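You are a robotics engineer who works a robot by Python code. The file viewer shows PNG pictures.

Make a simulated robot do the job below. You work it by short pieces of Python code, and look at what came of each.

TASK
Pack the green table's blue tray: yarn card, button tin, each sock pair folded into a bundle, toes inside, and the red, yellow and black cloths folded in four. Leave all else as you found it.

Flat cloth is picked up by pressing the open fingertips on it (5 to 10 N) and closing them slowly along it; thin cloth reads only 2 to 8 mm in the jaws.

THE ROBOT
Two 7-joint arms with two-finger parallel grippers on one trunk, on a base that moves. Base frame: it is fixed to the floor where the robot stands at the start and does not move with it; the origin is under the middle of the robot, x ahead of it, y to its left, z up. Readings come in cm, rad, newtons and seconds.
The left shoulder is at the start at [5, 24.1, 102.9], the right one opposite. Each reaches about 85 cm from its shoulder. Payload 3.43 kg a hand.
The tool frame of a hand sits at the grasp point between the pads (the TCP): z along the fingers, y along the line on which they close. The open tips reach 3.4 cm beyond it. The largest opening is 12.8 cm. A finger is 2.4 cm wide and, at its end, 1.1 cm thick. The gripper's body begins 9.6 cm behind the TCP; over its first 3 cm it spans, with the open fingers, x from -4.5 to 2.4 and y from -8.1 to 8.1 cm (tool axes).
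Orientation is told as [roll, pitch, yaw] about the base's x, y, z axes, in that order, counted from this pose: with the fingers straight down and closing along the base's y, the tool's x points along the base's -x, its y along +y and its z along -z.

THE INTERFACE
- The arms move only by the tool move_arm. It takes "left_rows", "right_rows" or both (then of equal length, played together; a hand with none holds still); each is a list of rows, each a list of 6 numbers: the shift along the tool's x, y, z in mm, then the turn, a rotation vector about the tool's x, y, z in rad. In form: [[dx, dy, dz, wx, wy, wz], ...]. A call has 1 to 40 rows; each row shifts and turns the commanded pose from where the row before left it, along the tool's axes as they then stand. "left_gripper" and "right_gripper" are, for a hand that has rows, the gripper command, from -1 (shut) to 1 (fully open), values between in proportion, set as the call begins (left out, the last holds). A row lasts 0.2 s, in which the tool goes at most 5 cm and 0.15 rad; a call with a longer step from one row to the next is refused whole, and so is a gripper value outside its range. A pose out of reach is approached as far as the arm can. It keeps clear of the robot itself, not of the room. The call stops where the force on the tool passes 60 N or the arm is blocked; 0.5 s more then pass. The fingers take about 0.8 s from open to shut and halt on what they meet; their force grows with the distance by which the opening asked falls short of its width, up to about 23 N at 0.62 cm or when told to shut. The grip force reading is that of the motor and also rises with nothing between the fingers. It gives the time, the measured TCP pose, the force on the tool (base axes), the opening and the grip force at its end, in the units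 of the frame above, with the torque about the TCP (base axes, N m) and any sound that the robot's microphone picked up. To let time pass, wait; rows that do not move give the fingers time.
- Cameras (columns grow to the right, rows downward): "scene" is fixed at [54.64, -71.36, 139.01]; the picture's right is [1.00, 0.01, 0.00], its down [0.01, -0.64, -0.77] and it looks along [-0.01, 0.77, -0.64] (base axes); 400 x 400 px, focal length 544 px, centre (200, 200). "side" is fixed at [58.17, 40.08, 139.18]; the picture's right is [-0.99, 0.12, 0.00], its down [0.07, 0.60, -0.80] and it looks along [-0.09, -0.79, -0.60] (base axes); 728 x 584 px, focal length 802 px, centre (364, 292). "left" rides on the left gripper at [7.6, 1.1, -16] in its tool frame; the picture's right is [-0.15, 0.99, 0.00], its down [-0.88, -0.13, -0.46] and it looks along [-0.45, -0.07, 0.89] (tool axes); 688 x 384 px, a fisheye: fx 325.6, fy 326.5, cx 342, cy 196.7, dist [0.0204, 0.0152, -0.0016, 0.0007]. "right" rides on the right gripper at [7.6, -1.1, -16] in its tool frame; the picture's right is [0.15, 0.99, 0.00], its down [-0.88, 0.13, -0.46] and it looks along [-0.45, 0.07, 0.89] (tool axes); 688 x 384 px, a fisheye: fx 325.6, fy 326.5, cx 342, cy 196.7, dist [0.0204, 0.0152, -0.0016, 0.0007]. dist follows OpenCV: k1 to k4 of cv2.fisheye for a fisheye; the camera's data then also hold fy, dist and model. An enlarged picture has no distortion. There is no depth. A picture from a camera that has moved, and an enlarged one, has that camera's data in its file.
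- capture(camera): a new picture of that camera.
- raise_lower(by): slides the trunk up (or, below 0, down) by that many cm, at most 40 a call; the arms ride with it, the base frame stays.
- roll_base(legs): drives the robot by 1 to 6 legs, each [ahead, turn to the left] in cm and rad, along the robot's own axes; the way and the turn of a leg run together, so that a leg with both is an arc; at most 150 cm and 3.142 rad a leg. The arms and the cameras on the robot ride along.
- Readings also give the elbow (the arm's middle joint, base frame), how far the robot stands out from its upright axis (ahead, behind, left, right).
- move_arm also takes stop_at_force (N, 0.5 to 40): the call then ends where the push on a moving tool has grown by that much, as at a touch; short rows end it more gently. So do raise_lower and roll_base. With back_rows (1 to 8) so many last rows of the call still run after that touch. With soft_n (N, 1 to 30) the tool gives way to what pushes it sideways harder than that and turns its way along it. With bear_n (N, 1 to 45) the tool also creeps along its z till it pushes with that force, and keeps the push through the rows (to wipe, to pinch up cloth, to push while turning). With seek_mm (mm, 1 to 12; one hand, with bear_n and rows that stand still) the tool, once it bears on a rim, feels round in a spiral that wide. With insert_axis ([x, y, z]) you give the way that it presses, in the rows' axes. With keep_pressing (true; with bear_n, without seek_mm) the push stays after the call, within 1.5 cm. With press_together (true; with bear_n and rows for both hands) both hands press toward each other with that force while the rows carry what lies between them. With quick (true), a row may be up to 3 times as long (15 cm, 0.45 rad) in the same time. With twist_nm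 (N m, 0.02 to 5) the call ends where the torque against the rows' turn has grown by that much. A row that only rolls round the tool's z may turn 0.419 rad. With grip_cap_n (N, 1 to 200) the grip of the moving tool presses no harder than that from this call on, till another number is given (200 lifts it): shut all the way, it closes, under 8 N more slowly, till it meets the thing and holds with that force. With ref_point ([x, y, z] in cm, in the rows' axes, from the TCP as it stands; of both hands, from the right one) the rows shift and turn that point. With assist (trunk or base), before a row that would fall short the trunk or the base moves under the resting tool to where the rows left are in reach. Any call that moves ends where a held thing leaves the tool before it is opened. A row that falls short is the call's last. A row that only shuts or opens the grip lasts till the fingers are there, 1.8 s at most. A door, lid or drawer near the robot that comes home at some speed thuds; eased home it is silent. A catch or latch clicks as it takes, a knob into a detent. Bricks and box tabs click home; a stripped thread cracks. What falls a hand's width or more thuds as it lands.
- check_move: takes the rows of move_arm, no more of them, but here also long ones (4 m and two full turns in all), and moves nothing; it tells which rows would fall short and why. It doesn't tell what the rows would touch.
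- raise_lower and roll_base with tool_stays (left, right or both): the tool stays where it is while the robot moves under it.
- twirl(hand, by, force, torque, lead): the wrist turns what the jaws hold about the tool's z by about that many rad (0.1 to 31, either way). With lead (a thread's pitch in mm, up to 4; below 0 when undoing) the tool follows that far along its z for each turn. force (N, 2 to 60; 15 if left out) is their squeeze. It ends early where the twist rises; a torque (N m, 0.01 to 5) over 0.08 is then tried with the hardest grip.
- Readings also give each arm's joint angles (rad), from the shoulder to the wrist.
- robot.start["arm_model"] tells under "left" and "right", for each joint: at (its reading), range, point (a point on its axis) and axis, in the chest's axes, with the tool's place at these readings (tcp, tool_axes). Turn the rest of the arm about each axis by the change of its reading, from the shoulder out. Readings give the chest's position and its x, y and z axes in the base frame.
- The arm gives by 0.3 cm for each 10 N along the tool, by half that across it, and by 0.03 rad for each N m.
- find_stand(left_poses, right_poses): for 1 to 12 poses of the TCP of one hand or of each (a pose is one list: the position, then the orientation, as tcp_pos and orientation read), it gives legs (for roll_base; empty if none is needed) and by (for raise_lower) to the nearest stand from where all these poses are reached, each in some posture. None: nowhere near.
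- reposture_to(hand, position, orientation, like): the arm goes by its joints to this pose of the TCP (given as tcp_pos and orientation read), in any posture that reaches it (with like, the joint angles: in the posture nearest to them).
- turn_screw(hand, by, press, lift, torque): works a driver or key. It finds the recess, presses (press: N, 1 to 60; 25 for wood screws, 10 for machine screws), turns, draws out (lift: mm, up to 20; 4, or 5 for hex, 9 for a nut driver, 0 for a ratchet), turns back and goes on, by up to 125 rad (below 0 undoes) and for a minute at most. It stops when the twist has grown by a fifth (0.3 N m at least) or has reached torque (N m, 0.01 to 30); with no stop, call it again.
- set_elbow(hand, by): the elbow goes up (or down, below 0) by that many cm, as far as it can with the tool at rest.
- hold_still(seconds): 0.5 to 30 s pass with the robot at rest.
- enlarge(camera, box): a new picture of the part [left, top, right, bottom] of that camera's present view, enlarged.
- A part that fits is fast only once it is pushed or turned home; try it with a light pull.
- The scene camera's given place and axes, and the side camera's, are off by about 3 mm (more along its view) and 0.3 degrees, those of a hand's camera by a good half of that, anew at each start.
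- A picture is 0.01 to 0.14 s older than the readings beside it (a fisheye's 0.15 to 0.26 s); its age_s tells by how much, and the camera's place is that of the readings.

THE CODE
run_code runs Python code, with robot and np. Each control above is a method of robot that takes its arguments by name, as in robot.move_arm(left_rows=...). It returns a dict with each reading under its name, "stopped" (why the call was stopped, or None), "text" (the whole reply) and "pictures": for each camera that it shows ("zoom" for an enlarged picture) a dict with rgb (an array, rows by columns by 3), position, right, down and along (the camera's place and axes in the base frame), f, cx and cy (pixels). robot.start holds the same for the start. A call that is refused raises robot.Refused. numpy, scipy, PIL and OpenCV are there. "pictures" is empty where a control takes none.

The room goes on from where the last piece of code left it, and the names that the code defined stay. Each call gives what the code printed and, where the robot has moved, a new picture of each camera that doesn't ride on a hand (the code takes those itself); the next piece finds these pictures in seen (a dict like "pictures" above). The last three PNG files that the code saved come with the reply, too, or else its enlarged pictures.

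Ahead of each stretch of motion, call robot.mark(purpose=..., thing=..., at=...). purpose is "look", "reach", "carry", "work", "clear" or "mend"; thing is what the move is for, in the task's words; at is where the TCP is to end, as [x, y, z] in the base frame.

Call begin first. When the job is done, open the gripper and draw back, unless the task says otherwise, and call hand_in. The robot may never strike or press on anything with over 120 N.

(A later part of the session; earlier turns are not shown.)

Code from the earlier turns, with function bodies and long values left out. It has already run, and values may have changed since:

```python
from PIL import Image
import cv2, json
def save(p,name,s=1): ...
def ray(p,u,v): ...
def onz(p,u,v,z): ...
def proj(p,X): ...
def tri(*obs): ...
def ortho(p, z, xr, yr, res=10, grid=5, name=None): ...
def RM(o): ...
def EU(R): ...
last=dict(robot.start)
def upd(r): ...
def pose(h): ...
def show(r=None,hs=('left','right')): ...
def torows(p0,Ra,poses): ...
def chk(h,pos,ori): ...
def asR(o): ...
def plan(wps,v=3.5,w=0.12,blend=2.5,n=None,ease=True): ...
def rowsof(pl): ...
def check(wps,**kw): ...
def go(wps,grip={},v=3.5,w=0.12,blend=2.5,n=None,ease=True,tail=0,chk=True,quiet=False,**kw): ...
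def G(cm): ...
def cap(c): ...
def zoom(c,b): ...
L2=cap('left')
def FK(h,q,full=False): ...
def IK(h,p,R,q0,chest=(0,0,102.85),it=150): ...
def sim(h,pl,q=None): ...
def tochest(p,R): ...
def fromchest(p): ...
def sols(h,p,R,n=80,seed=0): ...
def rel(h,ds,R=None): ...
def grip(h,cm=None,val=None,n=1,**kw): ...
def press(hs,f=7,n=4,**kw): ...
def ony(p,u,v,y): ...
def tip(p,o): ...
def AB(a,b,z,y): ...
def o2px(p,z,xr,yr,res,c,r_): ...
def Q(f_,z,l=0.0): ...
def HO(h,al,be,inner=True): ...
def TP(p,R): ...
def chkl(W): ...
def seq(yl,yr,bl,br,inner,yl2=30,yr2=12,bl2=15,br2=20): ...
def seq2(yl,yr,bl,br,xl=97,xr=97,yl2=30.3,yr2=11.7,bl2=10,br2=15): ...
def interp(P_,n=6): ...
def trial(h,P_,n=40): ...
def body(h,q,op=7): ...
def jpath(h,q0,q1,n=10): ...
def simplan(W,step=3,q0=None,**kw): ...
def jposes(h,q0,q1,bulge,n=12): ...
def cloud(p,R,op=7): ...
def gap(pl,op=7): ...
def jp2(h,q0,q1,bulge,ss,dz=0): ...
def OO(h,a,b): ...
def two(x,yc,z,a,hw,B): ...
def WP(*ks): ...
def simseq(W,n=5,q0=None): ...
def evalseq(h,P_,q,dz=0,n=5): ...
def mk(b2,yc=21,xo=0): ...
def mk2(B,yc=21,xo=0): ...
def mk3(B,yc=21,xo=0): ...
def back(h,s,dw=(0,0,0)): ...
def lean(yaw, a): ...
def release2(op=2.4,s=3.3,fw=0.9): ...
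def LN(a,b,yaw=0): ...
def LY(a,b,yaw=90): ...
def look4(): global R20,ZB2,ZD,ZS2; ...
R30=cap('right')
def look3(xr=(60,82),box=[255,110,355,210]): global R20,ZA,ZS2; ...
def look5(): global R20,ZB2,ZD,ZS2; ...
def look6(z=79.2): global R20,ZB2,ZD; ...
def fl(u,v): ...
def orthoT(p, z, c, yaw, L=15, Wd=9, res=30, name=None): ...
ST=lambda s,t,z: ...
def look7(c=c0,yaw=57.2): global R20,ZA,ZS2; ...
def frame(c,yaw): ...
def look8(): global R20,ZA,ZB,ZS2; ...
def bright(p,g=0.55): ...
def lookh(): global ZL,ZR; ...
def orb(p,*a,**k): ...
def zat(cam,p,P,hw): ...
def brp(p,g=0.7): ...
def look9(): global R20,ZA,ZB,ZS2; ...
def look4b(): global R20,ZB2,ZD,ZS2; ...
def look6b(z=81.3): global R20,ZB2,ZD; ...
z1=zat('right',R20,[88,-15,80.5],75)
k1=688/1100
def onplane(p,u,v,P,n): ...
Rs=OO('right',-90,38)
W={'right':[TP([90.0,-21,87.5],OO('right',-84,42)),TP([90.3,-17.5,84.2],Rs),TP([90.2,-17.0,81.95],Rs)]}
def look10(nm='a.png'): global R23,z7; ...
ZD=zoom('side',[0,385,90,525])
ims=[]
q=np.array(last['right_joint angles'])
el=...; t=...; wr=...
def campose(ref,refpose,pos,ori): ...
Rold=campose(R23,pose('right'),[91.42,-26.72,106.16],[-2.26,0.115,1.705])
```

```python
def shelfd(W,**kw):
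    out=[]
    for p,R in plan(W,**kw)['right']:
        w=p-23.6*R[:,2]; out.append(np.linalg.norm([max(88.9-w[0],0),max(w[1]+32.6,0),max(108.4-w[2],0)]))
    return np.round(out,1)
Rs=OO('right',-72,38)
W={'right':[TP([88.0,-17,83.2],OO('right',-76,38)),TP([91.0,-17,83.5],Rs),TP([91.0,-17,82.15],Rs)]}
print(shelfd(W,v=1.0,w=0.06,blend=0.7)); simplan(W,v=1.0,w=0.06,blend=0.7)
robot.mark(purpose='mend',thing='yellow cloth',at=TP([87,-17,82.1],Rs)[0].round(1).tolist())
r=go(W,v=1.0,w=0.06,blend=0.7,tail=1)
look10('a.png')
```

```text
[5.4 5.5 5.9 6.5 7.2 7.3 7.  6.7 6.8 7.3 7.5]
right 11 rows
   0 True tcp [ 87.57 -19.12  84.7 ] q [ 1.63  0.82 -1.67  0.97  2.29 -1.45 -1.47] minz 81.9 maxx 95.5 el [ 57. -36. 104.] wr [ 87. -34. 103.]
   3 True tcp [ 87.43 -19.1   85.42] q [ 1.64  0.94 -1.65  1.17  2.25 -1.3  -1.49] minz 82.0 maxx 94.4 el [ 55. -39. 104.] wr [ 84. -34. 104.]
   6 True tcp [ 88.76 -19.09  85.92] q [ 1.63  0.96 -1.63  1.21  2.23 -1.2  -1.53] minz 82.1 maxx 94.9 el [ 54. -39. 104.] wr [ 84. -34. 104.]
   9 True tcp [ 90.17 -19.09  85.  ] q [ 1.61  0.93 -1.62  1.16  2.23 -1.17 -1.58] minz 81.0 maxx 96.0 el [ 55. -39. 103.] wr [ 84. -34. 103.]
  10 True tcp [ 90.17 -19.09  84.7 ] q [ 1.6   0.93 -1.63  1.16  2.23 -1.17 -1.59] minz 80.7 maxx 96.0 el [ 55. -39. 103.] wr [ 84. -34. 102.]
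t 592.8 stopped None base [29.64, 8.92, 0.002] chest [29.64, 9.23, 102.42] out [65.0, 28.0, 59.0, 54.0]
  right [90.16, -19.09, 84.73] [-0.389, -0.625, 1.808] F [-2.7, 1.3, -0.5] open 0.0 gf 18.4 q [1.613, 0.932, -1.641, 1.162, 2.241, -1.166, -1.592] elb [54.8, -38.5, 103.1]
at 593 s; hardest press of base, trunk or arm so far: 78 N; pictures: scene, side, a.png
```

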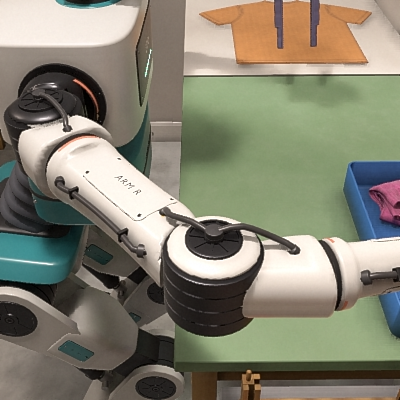

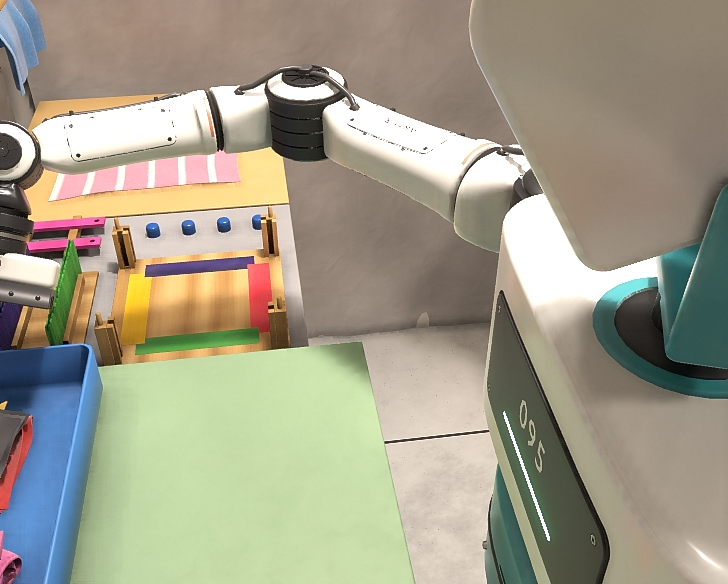

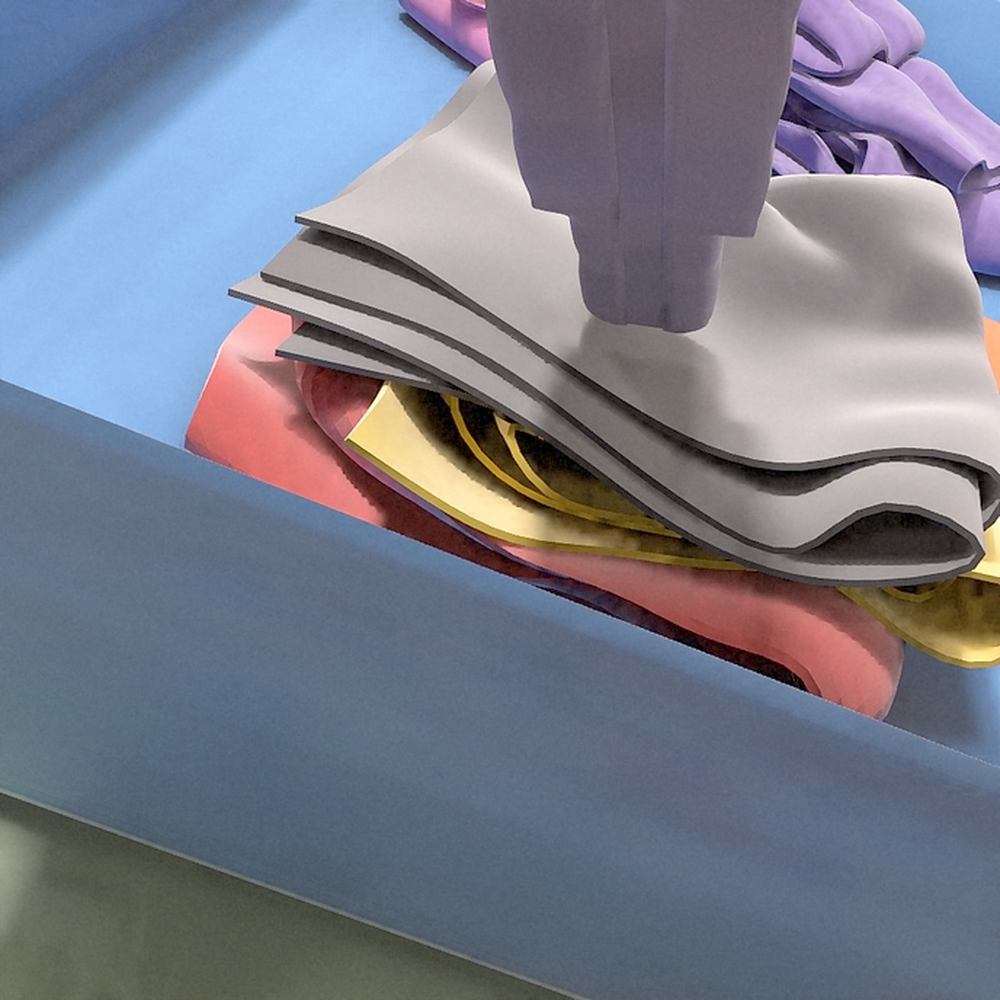

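```python
def look11(nm='a.png',nm2='o1.png'):
    global R23,z7
    R23=cap('right'); z7=zat('right',R23,[89,-21,81],125)
    Image.fromarray(bright(z7,0.6)[::-1,::-1]).resize((1000,1000),Image.LANCZOS).save(nm)
    return ortho(brp(R23,0.6),81.3,(78,102),(-26,-4),res=32,grid=1)
o0=look11()
r=go({'right':[TP([89.0,-17,82.1],Rs)]},n=6,tail=1)
o1=look11(); Image.fromarray(np.hstack([o0,o1])).save('o1.png')
ZD=zoom('side',[0,385,90,525]); Image.fromarray(bright(ZD,0.7)).save('c.png')
```

```text
t 594.3 stopped None base [29.64, 8.92, 0.002] chest [29.64, 9.23, 102.41] out [63.0, 28.0, 60.0, 55.0]
  right [88.23, -19.1, 84.69] [-0.391, -0.625, 1.808] F [-2.3, 1.5, 0.3] open 0.0 gf 17.8 q [1.613, 1.002, -1.639, 1.278, 2.22, -1.138, -1.553] elb [53.11, -39.9, 103.1]
at 594 s; hardest press of base, trunk or arm so far: 78 N; pictures: scene, side, a.png, o1.png, c.png
```

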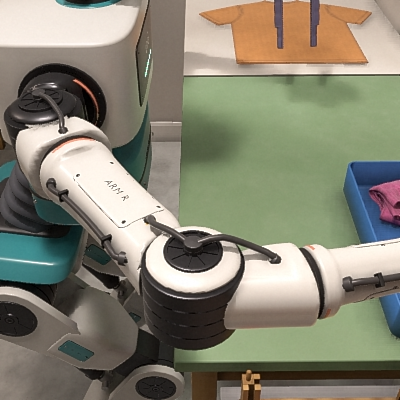

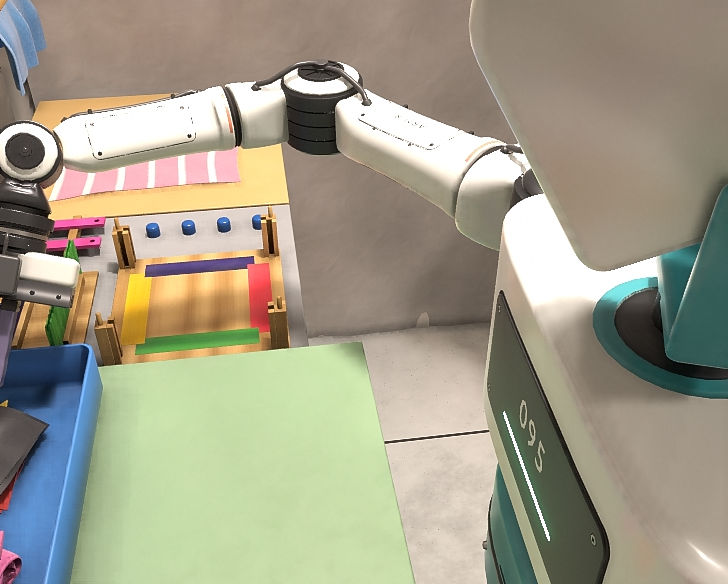

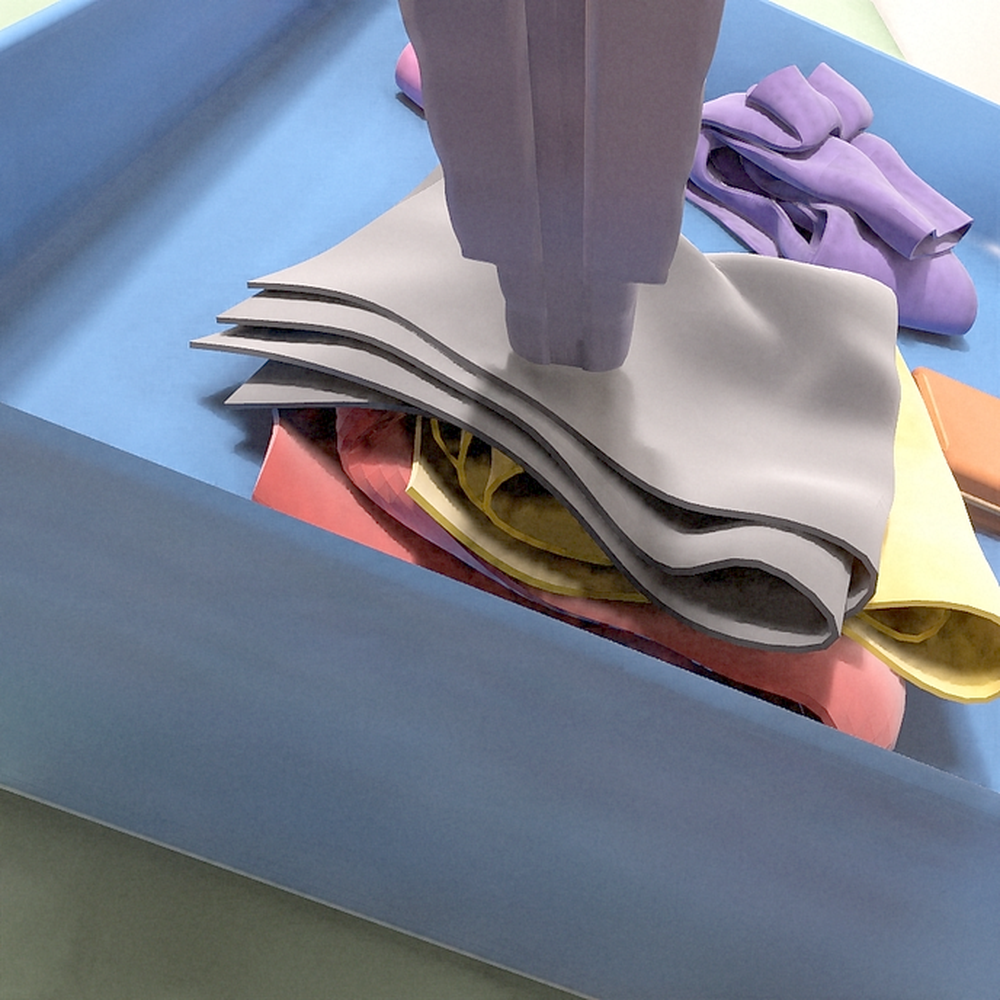

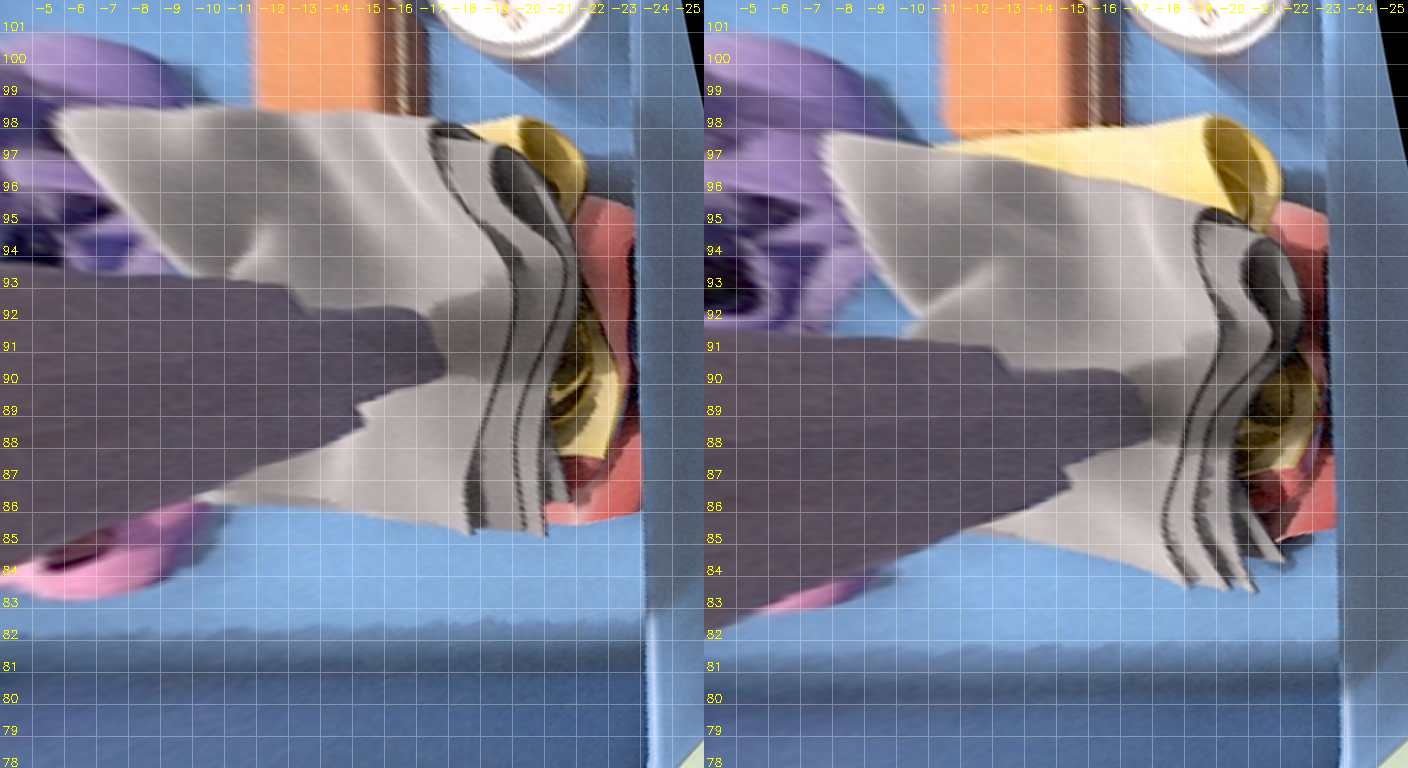

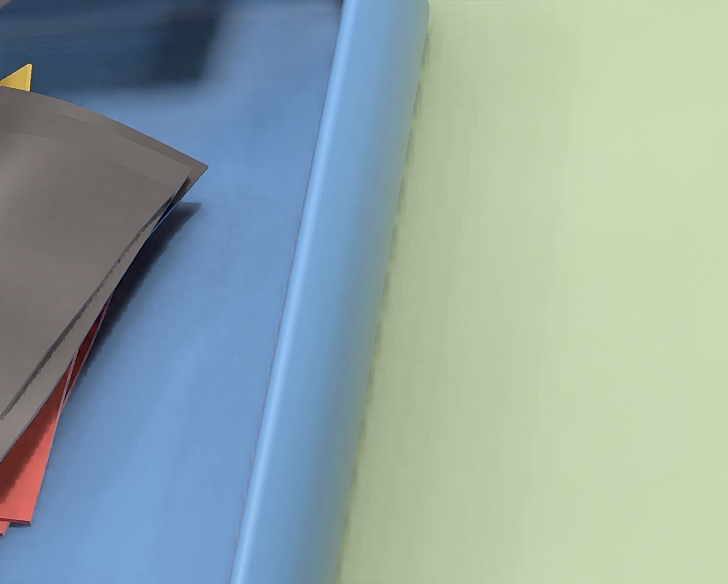

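```python
r=go({'right':[TP([87.3,-16.8,82.2],Rs)]},n=5,tail=1)
o2=look11(); Image.fromarray(np.hstack([o1,o2])).save('o1.png')
z8=zat('right',R23,[87.5,-20.8,81],60); Image.fromarray(bright(z8,0.5)[::-1,::-1]).resize((1000,1000),Image.LANCZOS).save('c.png')
```

```text
t 595.6 stopped None base [29.64, 8.92, 0.002] chest [29.63, 9.22, 102.44] out [61.0, 28.0, 59.0, 56.0]
  right [86.45, -18.92, 84.69] [-0.391, -0.625, 1.808] F [-2.4, 0.8, -0.4] open 0.0 gf 18.3 q [1.641, 1.059, -1.677, 1.377, 2.218, -1.105, -1.522] elb [51.6, -40.9, 103.4]
at 596 s; hardest press of base, trunk or arm so far: 78 N; pictures: scene, side, a.png, o1.png, c.png
```

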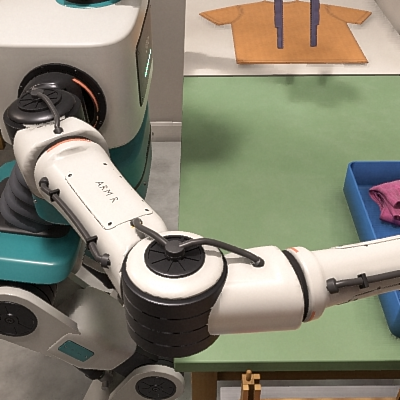

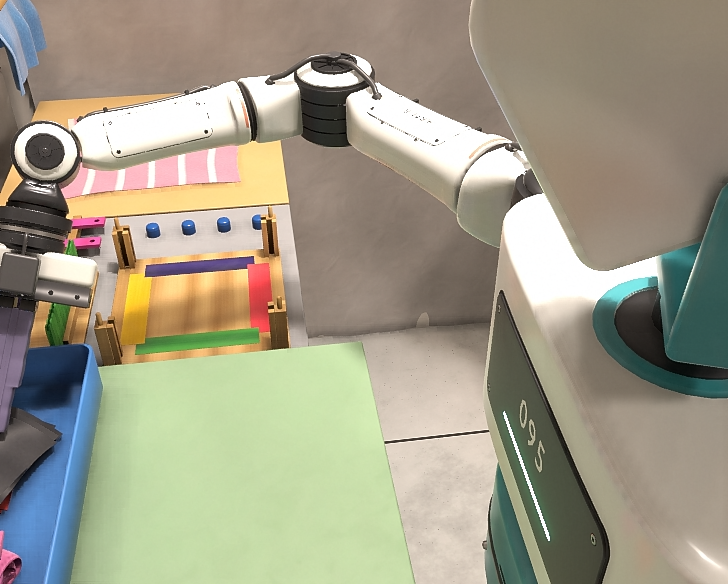

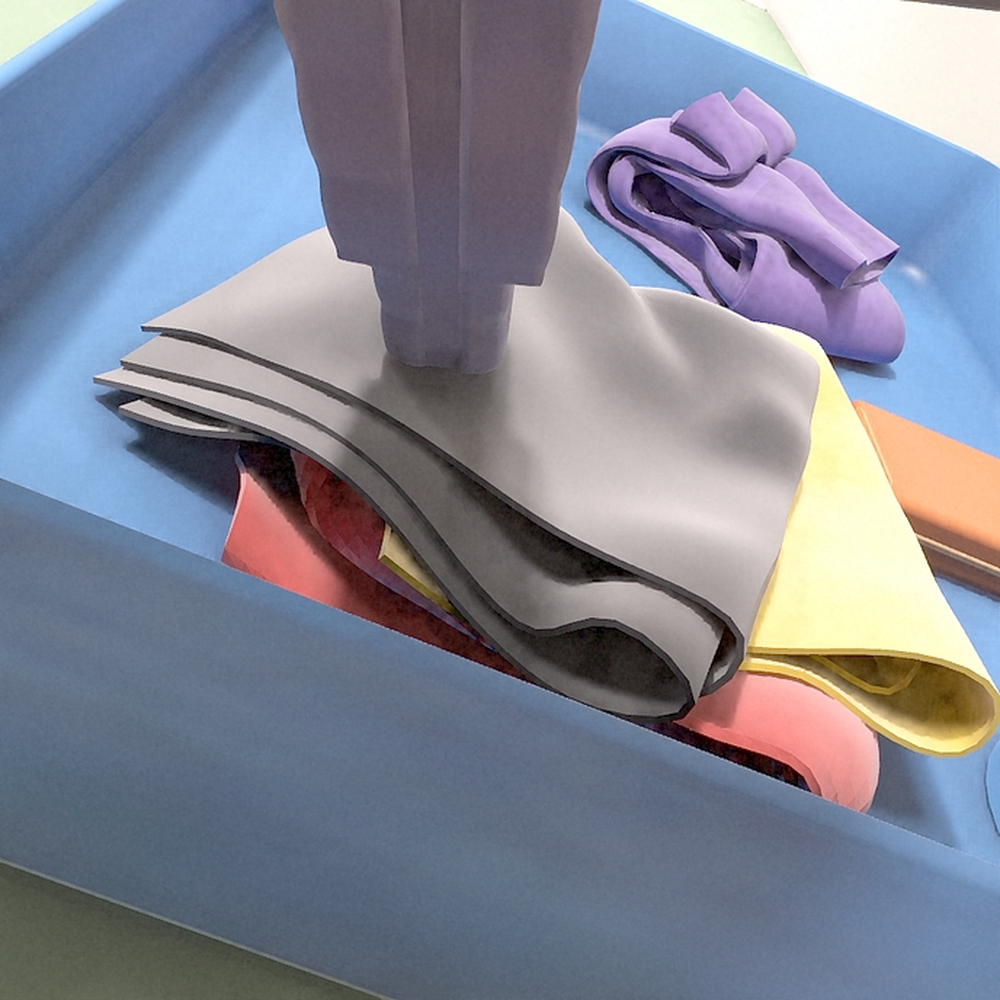

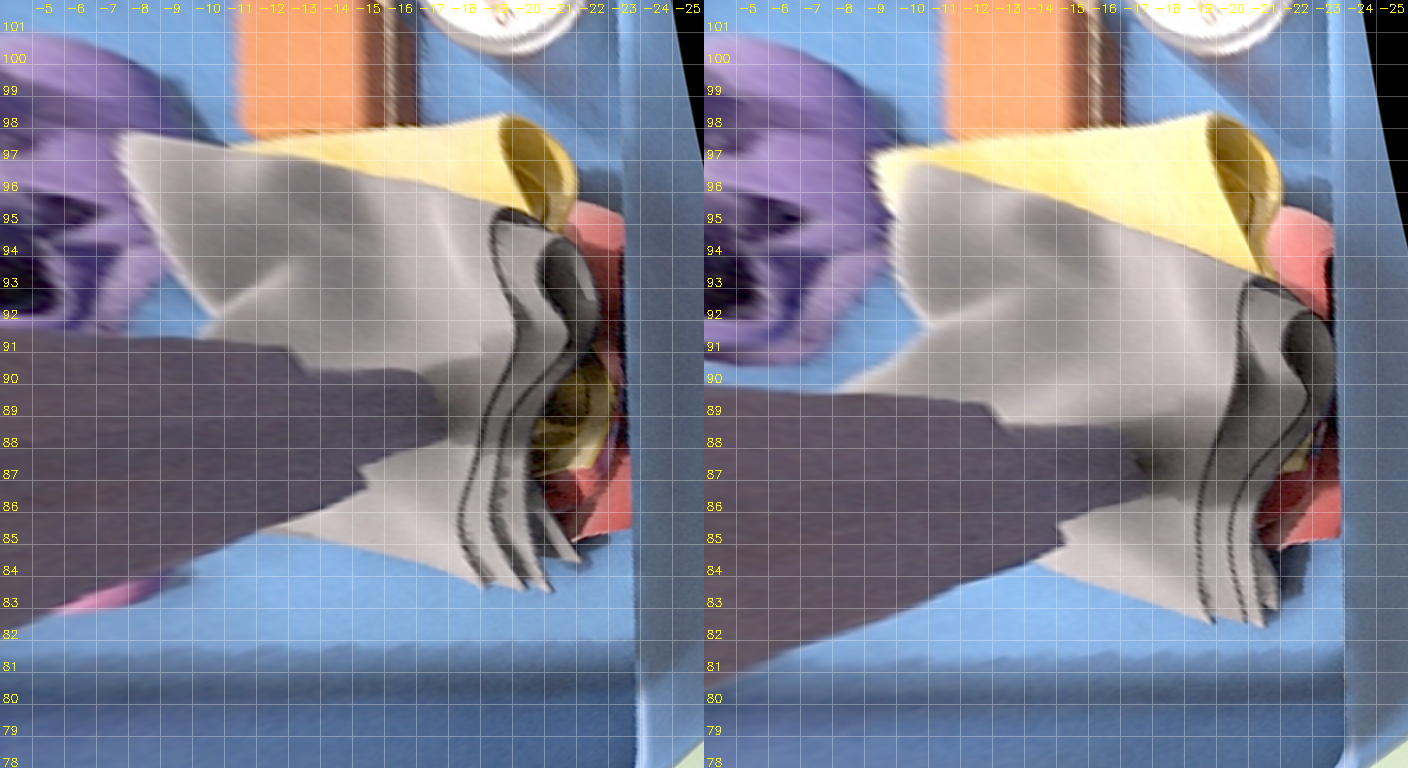

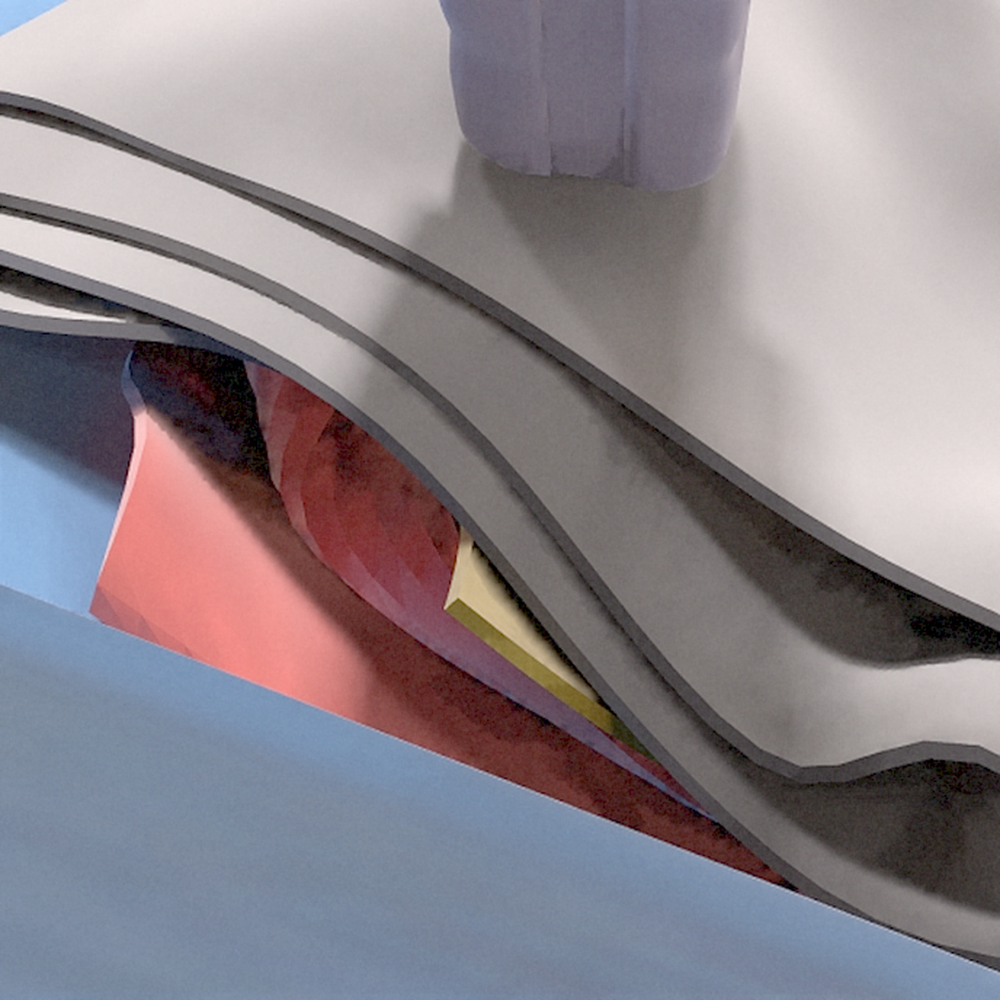

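```python
W={'right':[TP([86.8,-17,85.2],OO('right',-68,36)),TP([82.5,-18,88.5],OO('right',-48,22))]}
print(shelfd(W,v=1.3,w=0.08,blend=1.2)); simplan(W,v=1.3,w=0.08,blend=1.2)
r=upd(robot.move_arm(right_rows=rel('right',[(0,0,0.6),(0,0,0.9)])))
assert not r['stopped']
r=go(W,grip={'right':G(6)},v=1.3,w=0.08,blend=1.2,tail=2)
R24=cap('right'); z9=zat('right',R24,[87,-17,80.5],105)
Image.fromarray(bright(z9,0.6)).resize((1100,1100),Image.LANCZOS).save('a.png')
ZD=zoom('side',[0,385,110,535]); Image.fromarray(bright(ZD,0.7)).save('c.png')
```

```text
[10.2 10.2 10.6 11.9 14.1 16.5 18.8 21.2 22.8 23.6]
right 10 rows
   0 True tcp [ 86.36 -18.93  85.09] q [ 1.65  1.07 -1.68  1.39  2.21 -1.1  -1.51] minz 81.1 maxx 92.1 el [ 51. -41. 104.] wr [ 80. -33. 103.]
   3 True tcp [ 85.22 -19.03  87.99] q [ 1.73  1.15 -1.68  1.56  2.1  -1.04 -1.41] minz 83.6 maxx 90.6 el [ 49. -42. 104.] wr [ 77. -32. 106.]
   6 True tcp [ 82.36 -19.17  89.71] q [ 1.82  1.32 -1.71  1.89  1.8  -0.9  -1.18] minz 84.6 maxx 87.9 el [ 44. -44. 105.] wr [ 70. -30. 107.]
   9 True tcp [ 80.39 -19.27  90.86] q [ 1.85  1.42 -1.72  2.09  1.55 -0.86 -1.  ] minz 85.4 maxx 85.9 el [ 41. -45. 104.] wr [ 66. -28. 107.]
   9 True tcp [ 80.39 -19.27  90.86] q [ 1.85  1.42 -1.72  2.09  1.55 -0.86 -1.  ] minz 85.4 maxx 85.9 el [ 41. -45. 104.] wr [ 66. -28. 107.]
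t 598.8 stopped None base [29.64, 8.92, 0.002] chest [29.64, 9.23, 102.44] out [56.0, 28.0, 60.0, 61.0]
  right [80.41, -19.2, 90.81] [-0.77, -0.284, 1.829] F [-1.7, 0.4, 0.9] open 6.05 gf 0.1 q [1.81, 1.417, -1.669, 2.093, 1.538, -0.871, -0.99] elb [41.3, -45.2, 103.8]
at 599 s; hardest press of base, trunk or arm so far: 78 N; pictures: scene, side, a.png, c.png
```

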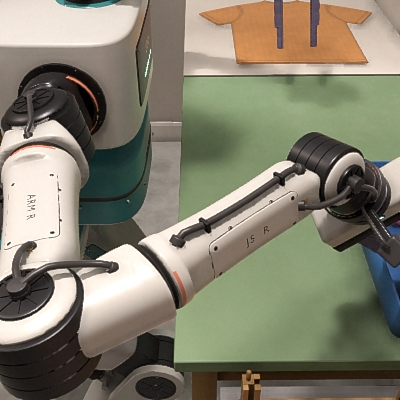

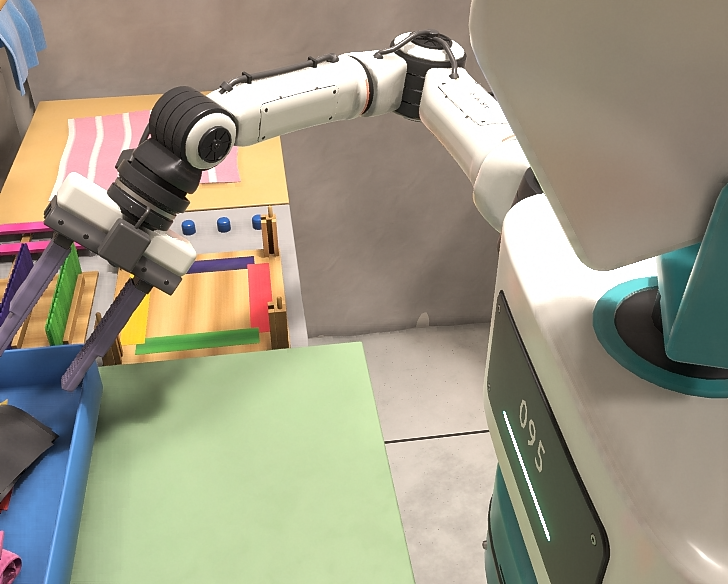

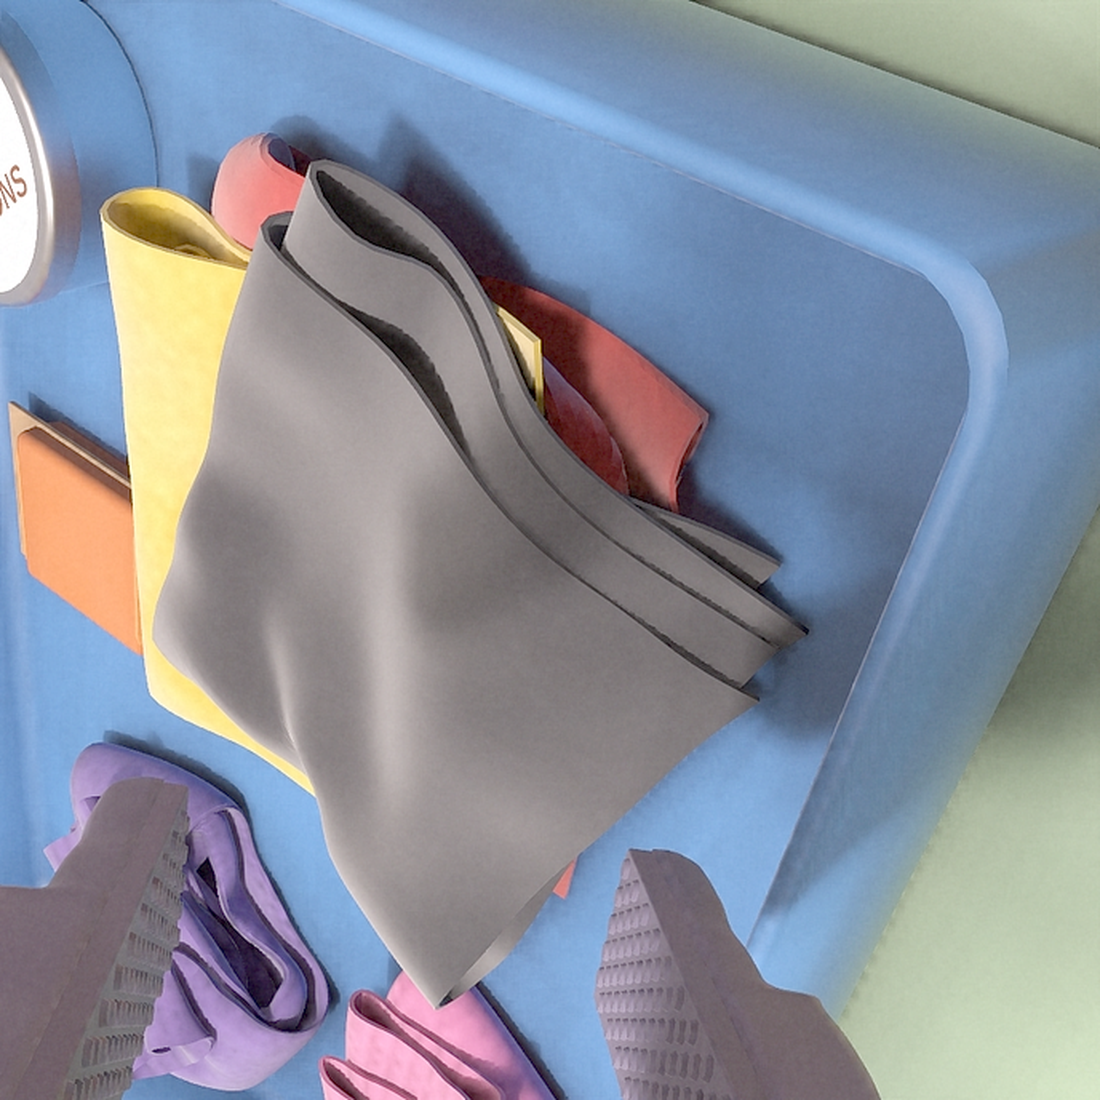

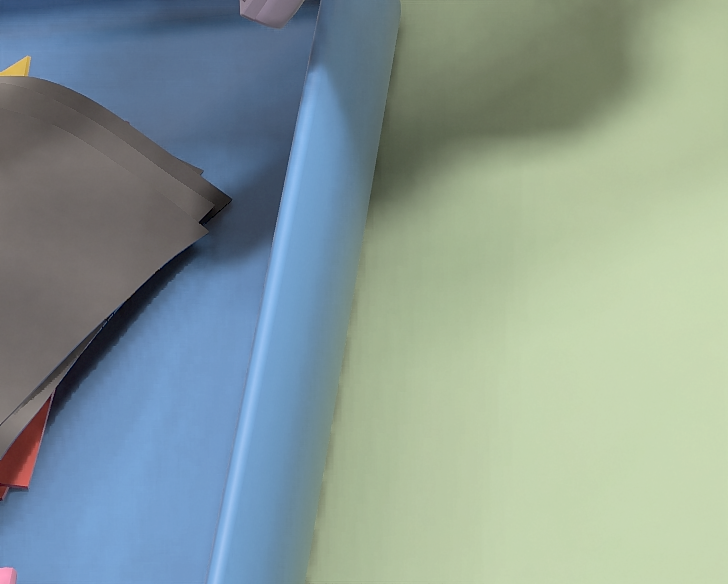

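```python
def shelfc(W,op=6,**kw):
    out=[]
    for p,R in plan(W,**kw)['right']:
        P=cloud(p,R,op); dd=np.linalg.norm(np.c_[np.maximum(88.9-P[:,0],0),np.maximum(P[:,1]+32.6,0),np.maximum(108.4-P[:,2],0)],axis=1)
        out.append(dd.min())
    return np.round(out,1)
Rl=OO('right',-62,42)
W={'right':[([83,-27,91.3],Rl)]}
print(shelfd(W,v=2,w=0.09),shelfc(W,v=2,w=0.09)); simplan(W,v=2,w=0.09); print(check(W,v=2,w=0.09))
print('cam',np.array([83,-27,91.3])+Rl@np.array([7.6,-1.1,-16]))
robot.mark(purpose='look',thing='yellow cloth',at=[83,-27,91.3])
r=go(W,v=2,w=0.09,tail=2)
R25=cap('right'); z10=zat('right',R25,[88,-21,81],90); z11=zat('right',R25,[88,-21.3,80.8],36)
Image.fromarray(bright(z10,0.6)[::-1,::-1]).resize((1000,1000),Image.LANCZOS).save('a.png'); Image.fromarray(bright(z11,0.45)[::-1,::-1]).resize((1000,1000),Image.LANCZOS).save('b.png')
```

```text
[22.9 21.5 19.7 17.9 16.1 14.8 14.2] [11.6 10.2  8.5  7.5  6.3  5.7  5.2]
right 7 rows
   0 True tcp [ 80.58 -19.71  90.84] q [ 1.81  1.42 -1.67  2.06  1.61 -0.87 -1.06] minz 85.5 maxx 86.1 el [ 41. -45. 104.] wr [ 66. -29. 107.]
   3 True tcp [ 81.96 -23.87  91.1 ] q [ 1.77  1.39 -1.65  1.72  2.09 -1.   -1.52] minz 86.2 maxx 87.4 el [ 42. -45. 104.] wr [ 71. -37. 107.]
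   6 True tcp [ 83.  -27.   91.3] q [ 1.73  1.3  -1.63  1.41  2.33 -1.2  -1.76] minz 86.9 maxx 88.2 el [ 45. -44. 104.] wr [ 75. -43. 107.]
   6 True tcp [ 83.  -27.   91.3] q [ 1.73  1.3  -1.63  1.41  2.33 -1.2  -1.76] minz 86.9 maxx 88.2 el [ 45. -44. 104.] wr [ 75. -43. 107.]
7 rows: every row is in reach
cam [ 80.78 -43.35  97.82]
t 601.3 stopped None base [29.64, 8.92, 0.002] chest [29.64, 9.23, 102.41] out [58.0, 28.0, 59.0, 59.0]
  right [83.0, -27.01, 91.24] [-0.63, -0.63, 1.976] F [-2.0, 1.9, 0.4] open 6.05 gf 0.1 q [1.77, 1.302, -1.691, 1.415, 2.353, -1.189, -1.772] elb [44.7, -44.2, 104.2]
at 601 s; hardest press of base, trunk or arm so far: 78 N; pictures: scene, side, a.png, b.png
```

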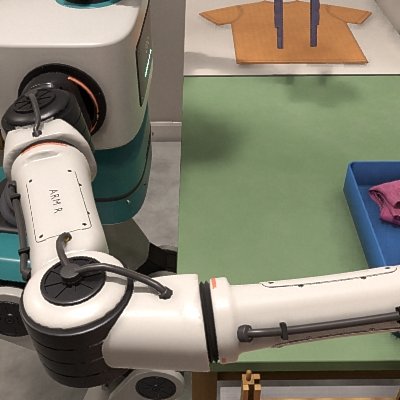

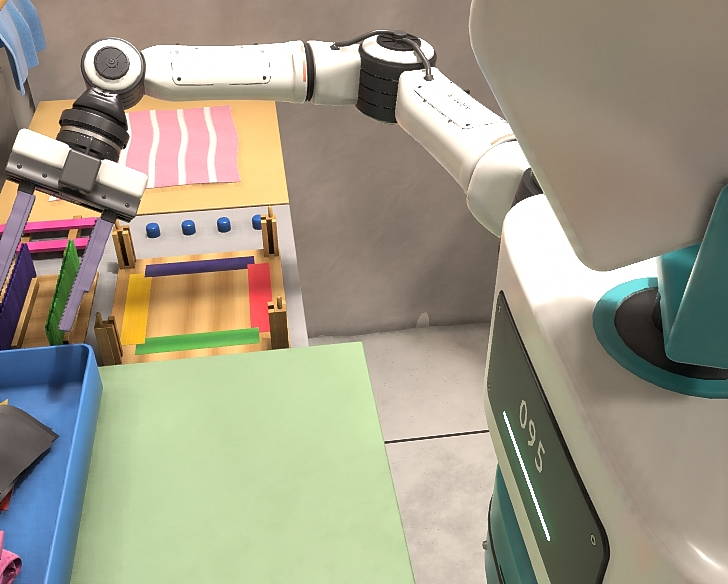

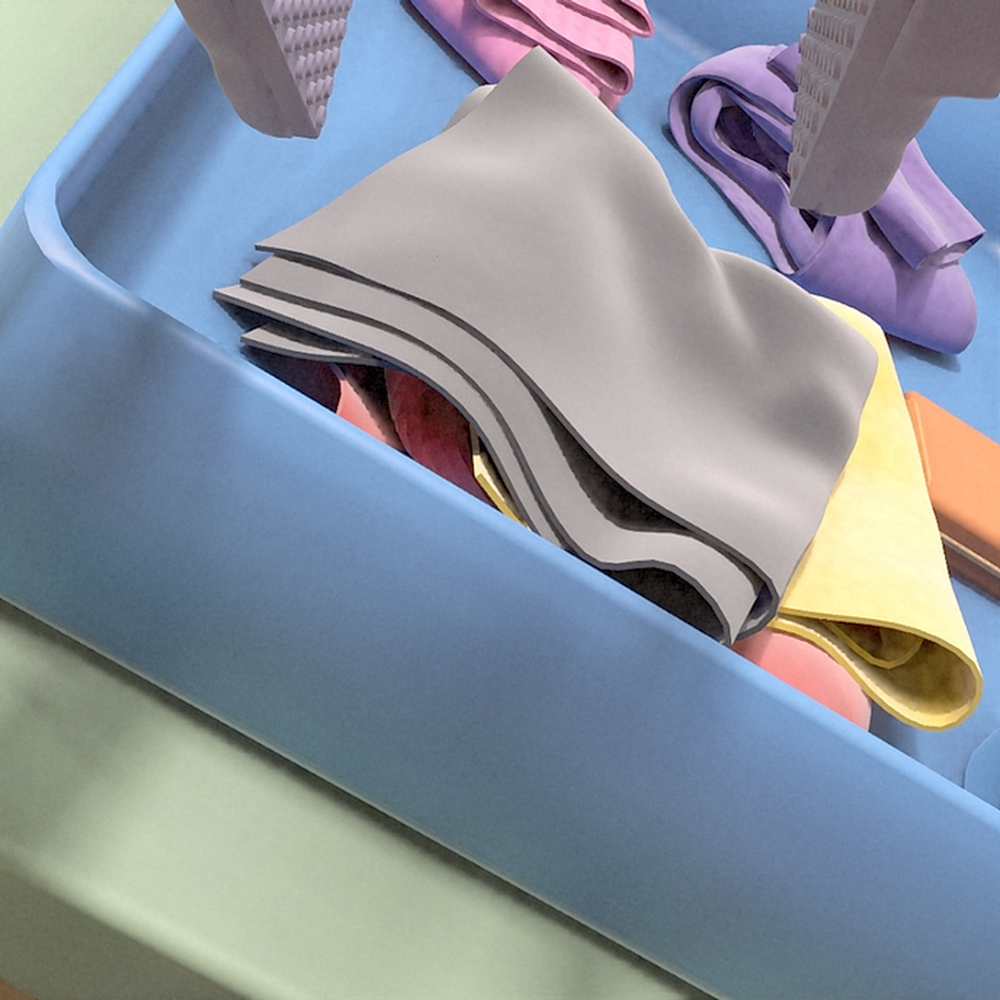

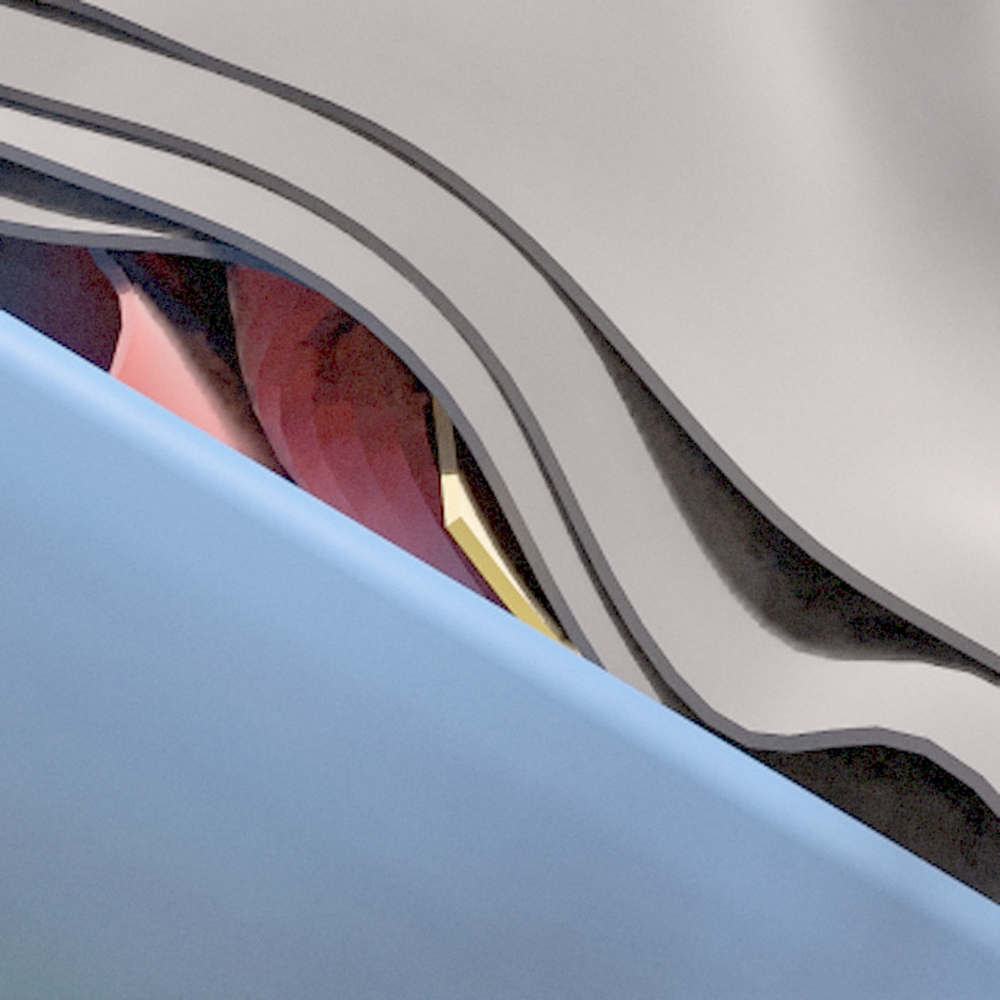

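```python
k9=688/1100; kk=0.688
f10=lambda u,v:(688-u*kk,688-v*kk)
pts={'kBo':((780,563),(242,338)),'kBi':((808,631),(214,292)),'kAi':((775,650),(240,280)),'kAo':((759,698),(257,246)),'kAtube':((442,1006),(540,46)),'yBo':((540,339),(475,474)),'kfoldIn':((315,163),(735,640)),'kfoldOut':((268,222),(776,605)),'yfold':((103,210),(978,680))}
for n,(a,b) in pts.items(): print(n,tri((z9,a[0]*k9,a[1]*k9),(z10,*f10(*b))))
# top layer's edge: match by nearest rays
ea=[(759,698),(700,668),(640,622),(580,578),(530,535),(490,492),(465,455),(440,410),(405,362),(350,308)]
eb=np.array([(257,246),(310,258),(360,278),(410,296),(450,315),(490,342),(520,372),(548,402),(580,440),(620,480),(680,520)],float)
ebi=np.c_[np.interp(np.linspace(0,10,300),range(11),eb[:,0]),np.interp(np.linspace(0,10,300),range(11),eb[:,1])]
for a in ea:
    rs=[tri((z9,a[0]*k9,a[1]*k9),(z10,*f10(*b))) for b in ebi]; X,e=min(rs,key=lambda t:t[1][0]); print(X.round(1),e)
W={'right':[([79,-31,95],OO('right',-42,22)),([75,-36,98],OO('right',-15,0))]}
print(shelfd(W,v=2.2,w=0.11),shelfc(W,op=12,v=2.2,w=0.11)); simplan(W,v=2.2,w=0.11); print(check(W,v=2.2,w=0.11))
```

```text
kBo (array([ 83.27, -19.61,  78.68]), [0.02, 0.02])
kBi (array([ 82.4 , -18.65,  78.48]), [0.02, 0.02])
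kAi (array([ 82.74, -18.15,  78.68]), [0.05, 0.05])
kAo (array([ 82.66, -17.22,  78.85]), [0.01, 0.01])
kAtube (array([86.3 , -7.26, 81.44]), [0.04, 0.04])
yBo (array([ 87.59, -22.21,  80.96]), [0.04, 0.04])
kfoldIn (array([ 92.4 , -23.37,  81.76]), [0.02, 0.02])
kfoldOut (array([ 93.17, -22.22,  81.96]), [0.03, 0.03])
yfold (array([ 97.91, -20.78,  81.9 ]), [0.07, 0.07])
[ 82.7 -17.2  78.9] [0.01, 0.01]
[ 83.7 -17.5  79.5] [0.0, 0.0]
[ 84.7 -18.2  80.2] [0.0, 0.0]
[ 85.8 -18.7  80.9] [0.0, 0.0]
[ 86.8 -19.2  81.2] [0.0, 0.0]
[ 87.8 -19.5  81.3] [0.0, 0.0]
[ 88.5 -19.9  81.3] [0.0, 0.0]
[ 89.1 -20.5  81.4] [0.0, 0.0]
[ 90.  -21.   81.5] [0.0, 0.0]
[ 91.1 -21.5  81.9] [0.01, 0.01]
[15.2 17.1 19.9 22.5 25.  27.5 29.8 31.8 33.7 35.4 36.5 36.9] [ 5.8  6.7  7.6  8.4  9.9 10.2 10.1  9.7  9.6  9.7 10.  10.2]
right 12 rows
   0 True tcp [ 82.71 -27.3   91.52] q [ 1.78  1.33 -1.69  1.46  2.32 -1.16 -1.75] minz 87.0 maxx 88.0 el [ 44. -45. 104.] wr [ 74. -43. 107.]
   3 True tcp [ 80.3  -29.7   93.78] q [ 1.88  1.55 -1.67  1.77  2.02 -1.   -1.6 ] minz 88.5 maxx 85.7 el [ 37. -46. 103.] wr [ 66. -41. 109.]
   6 True tcp [ 77.89 -32.38  95.83] q [ 1.9   1.77 -1.64  2.06  1.67 -0.83 -1.4 ] minz 90.2 maxx 83.2 el [ 31. -46. 101.] wr [ 59. -39. 109.]
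   9 True tcp [ 75.74 -35.08  97.45] q [ 1.88  1.97 -1.68  2.28  1.18 -0.61 -1.09] minz 92.0 maxx 80.5 el [ 25. -44.  99.] wr [ 54. -37. 105.]
  11 True tcp [ 75. -36.  98.] q [ 1.92  2.02 -1.75  2.34  0.94 -0.57 -0.94] minz 92.7 maxx 79.5 el [ 24. -44.  98.] wr [ 52. -36. 104.]
12 rows: every row is in reach
at 601 s; hardest press of base, trunk or arm so far: 78 N; pictures: scene, side
```

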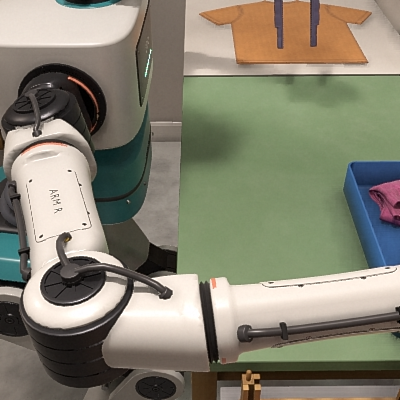

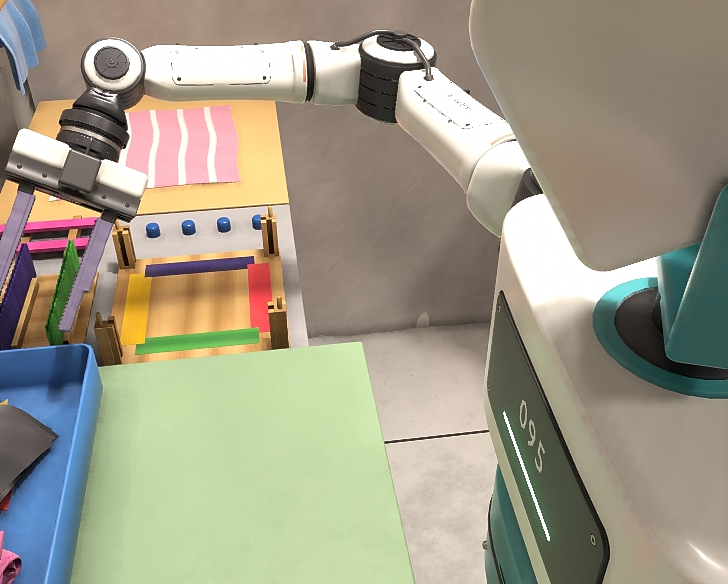

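```python
W={'right':[([79,-30,94.5],OO('right',-42,22)),([76,-33,97.5],OO('right',-20,0))]}
print(shelfd(W,v=2.2,w=0.11),shelfc(W,op=12.8,v=2.2,w=0.11)); simplan(W,v=2.2,w=0.11,step=4)
robot.mark(purpose='clear',thing='blue tray',at=[76,-33,97.5])
r=go(W,grip={'right':1},v=2.2,w=0.11,tail=2)
R26=cap('right'); Image.fromarray(np.asarray(R26['rgb']).astype(np.uint8)).resize((1376,768),Image.LANCZOS).rotate(90,expand=True).save('a.png')
z12=zat('right',R26,[92,-10,80],95); Image.fromarray(bright(z12,0.75)).resize((1000,1000),Image.LANCZOS).save('b.png')
```

```text
[15.2 17.  19.5 22.  24.4 26.7 28.8 30.6 32.3 33.8 34.8 35.2] [ 5.8  6.7  7.6  8.4  9.6 10.1 10.1  9.9  9.3  9.1  9.1  9.1]
right 12 rows
   0 True tcp [ 82.72 -27.22  91.47] q [ 1.78  1.33 -1.69  1.46  2.32 -1.16 -1.75] minz 86.9 maxx 88.0 el [ 44. -44. 104.] wr [ 74. -43. 107.]
   4 True tcp [ 79.64 -29.53  93.99] q [ 1.88  1.6  -1.66  1.88  1.91 -0.95 -1.52] minz 88.6 maxx 85.1 el [ 36. -46. 103.] wr [ 64. -40. 109.]
   8 True tcp [ 77.15 -31.85  96.35] q [ 1.88  1.83 -1.64  2.23  1.32 -0.76 -1.11] minz 90.7 maxx 82.3 el [ 29. -45. 100.] wr [ 57. -35. 107.]
  11 True tcp [ 76.  -33.   97.5] q [ 1.89  1.91 -1.69  2.37  0.91 -0.72 -0.82] minz 92.0 maxx 80.8 el [ 27. -45. 100.] wr [ 54. -33. 106.]
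t 604.2 stopped None base [29.64, 8.92, 0.002] chest [29.64, 9.23, 102.41] out [52.0, 28.0, 59.0, 60.0]
  right [76.09, -32.93, 97.54] [-1.22, 0.002, 1.573] F [-1.9, -0.5, 0.6] open 12.78 gf 0.0 q [1.841, 1.902, -1.655, 2.372, 0.911, -0.714, -0.806] elb [26.9, -44.9, 100.1]
at 604 s; hardest press of base, trunk or arm so far: 78 N; pictures: scene, side, a.png, b.png
```

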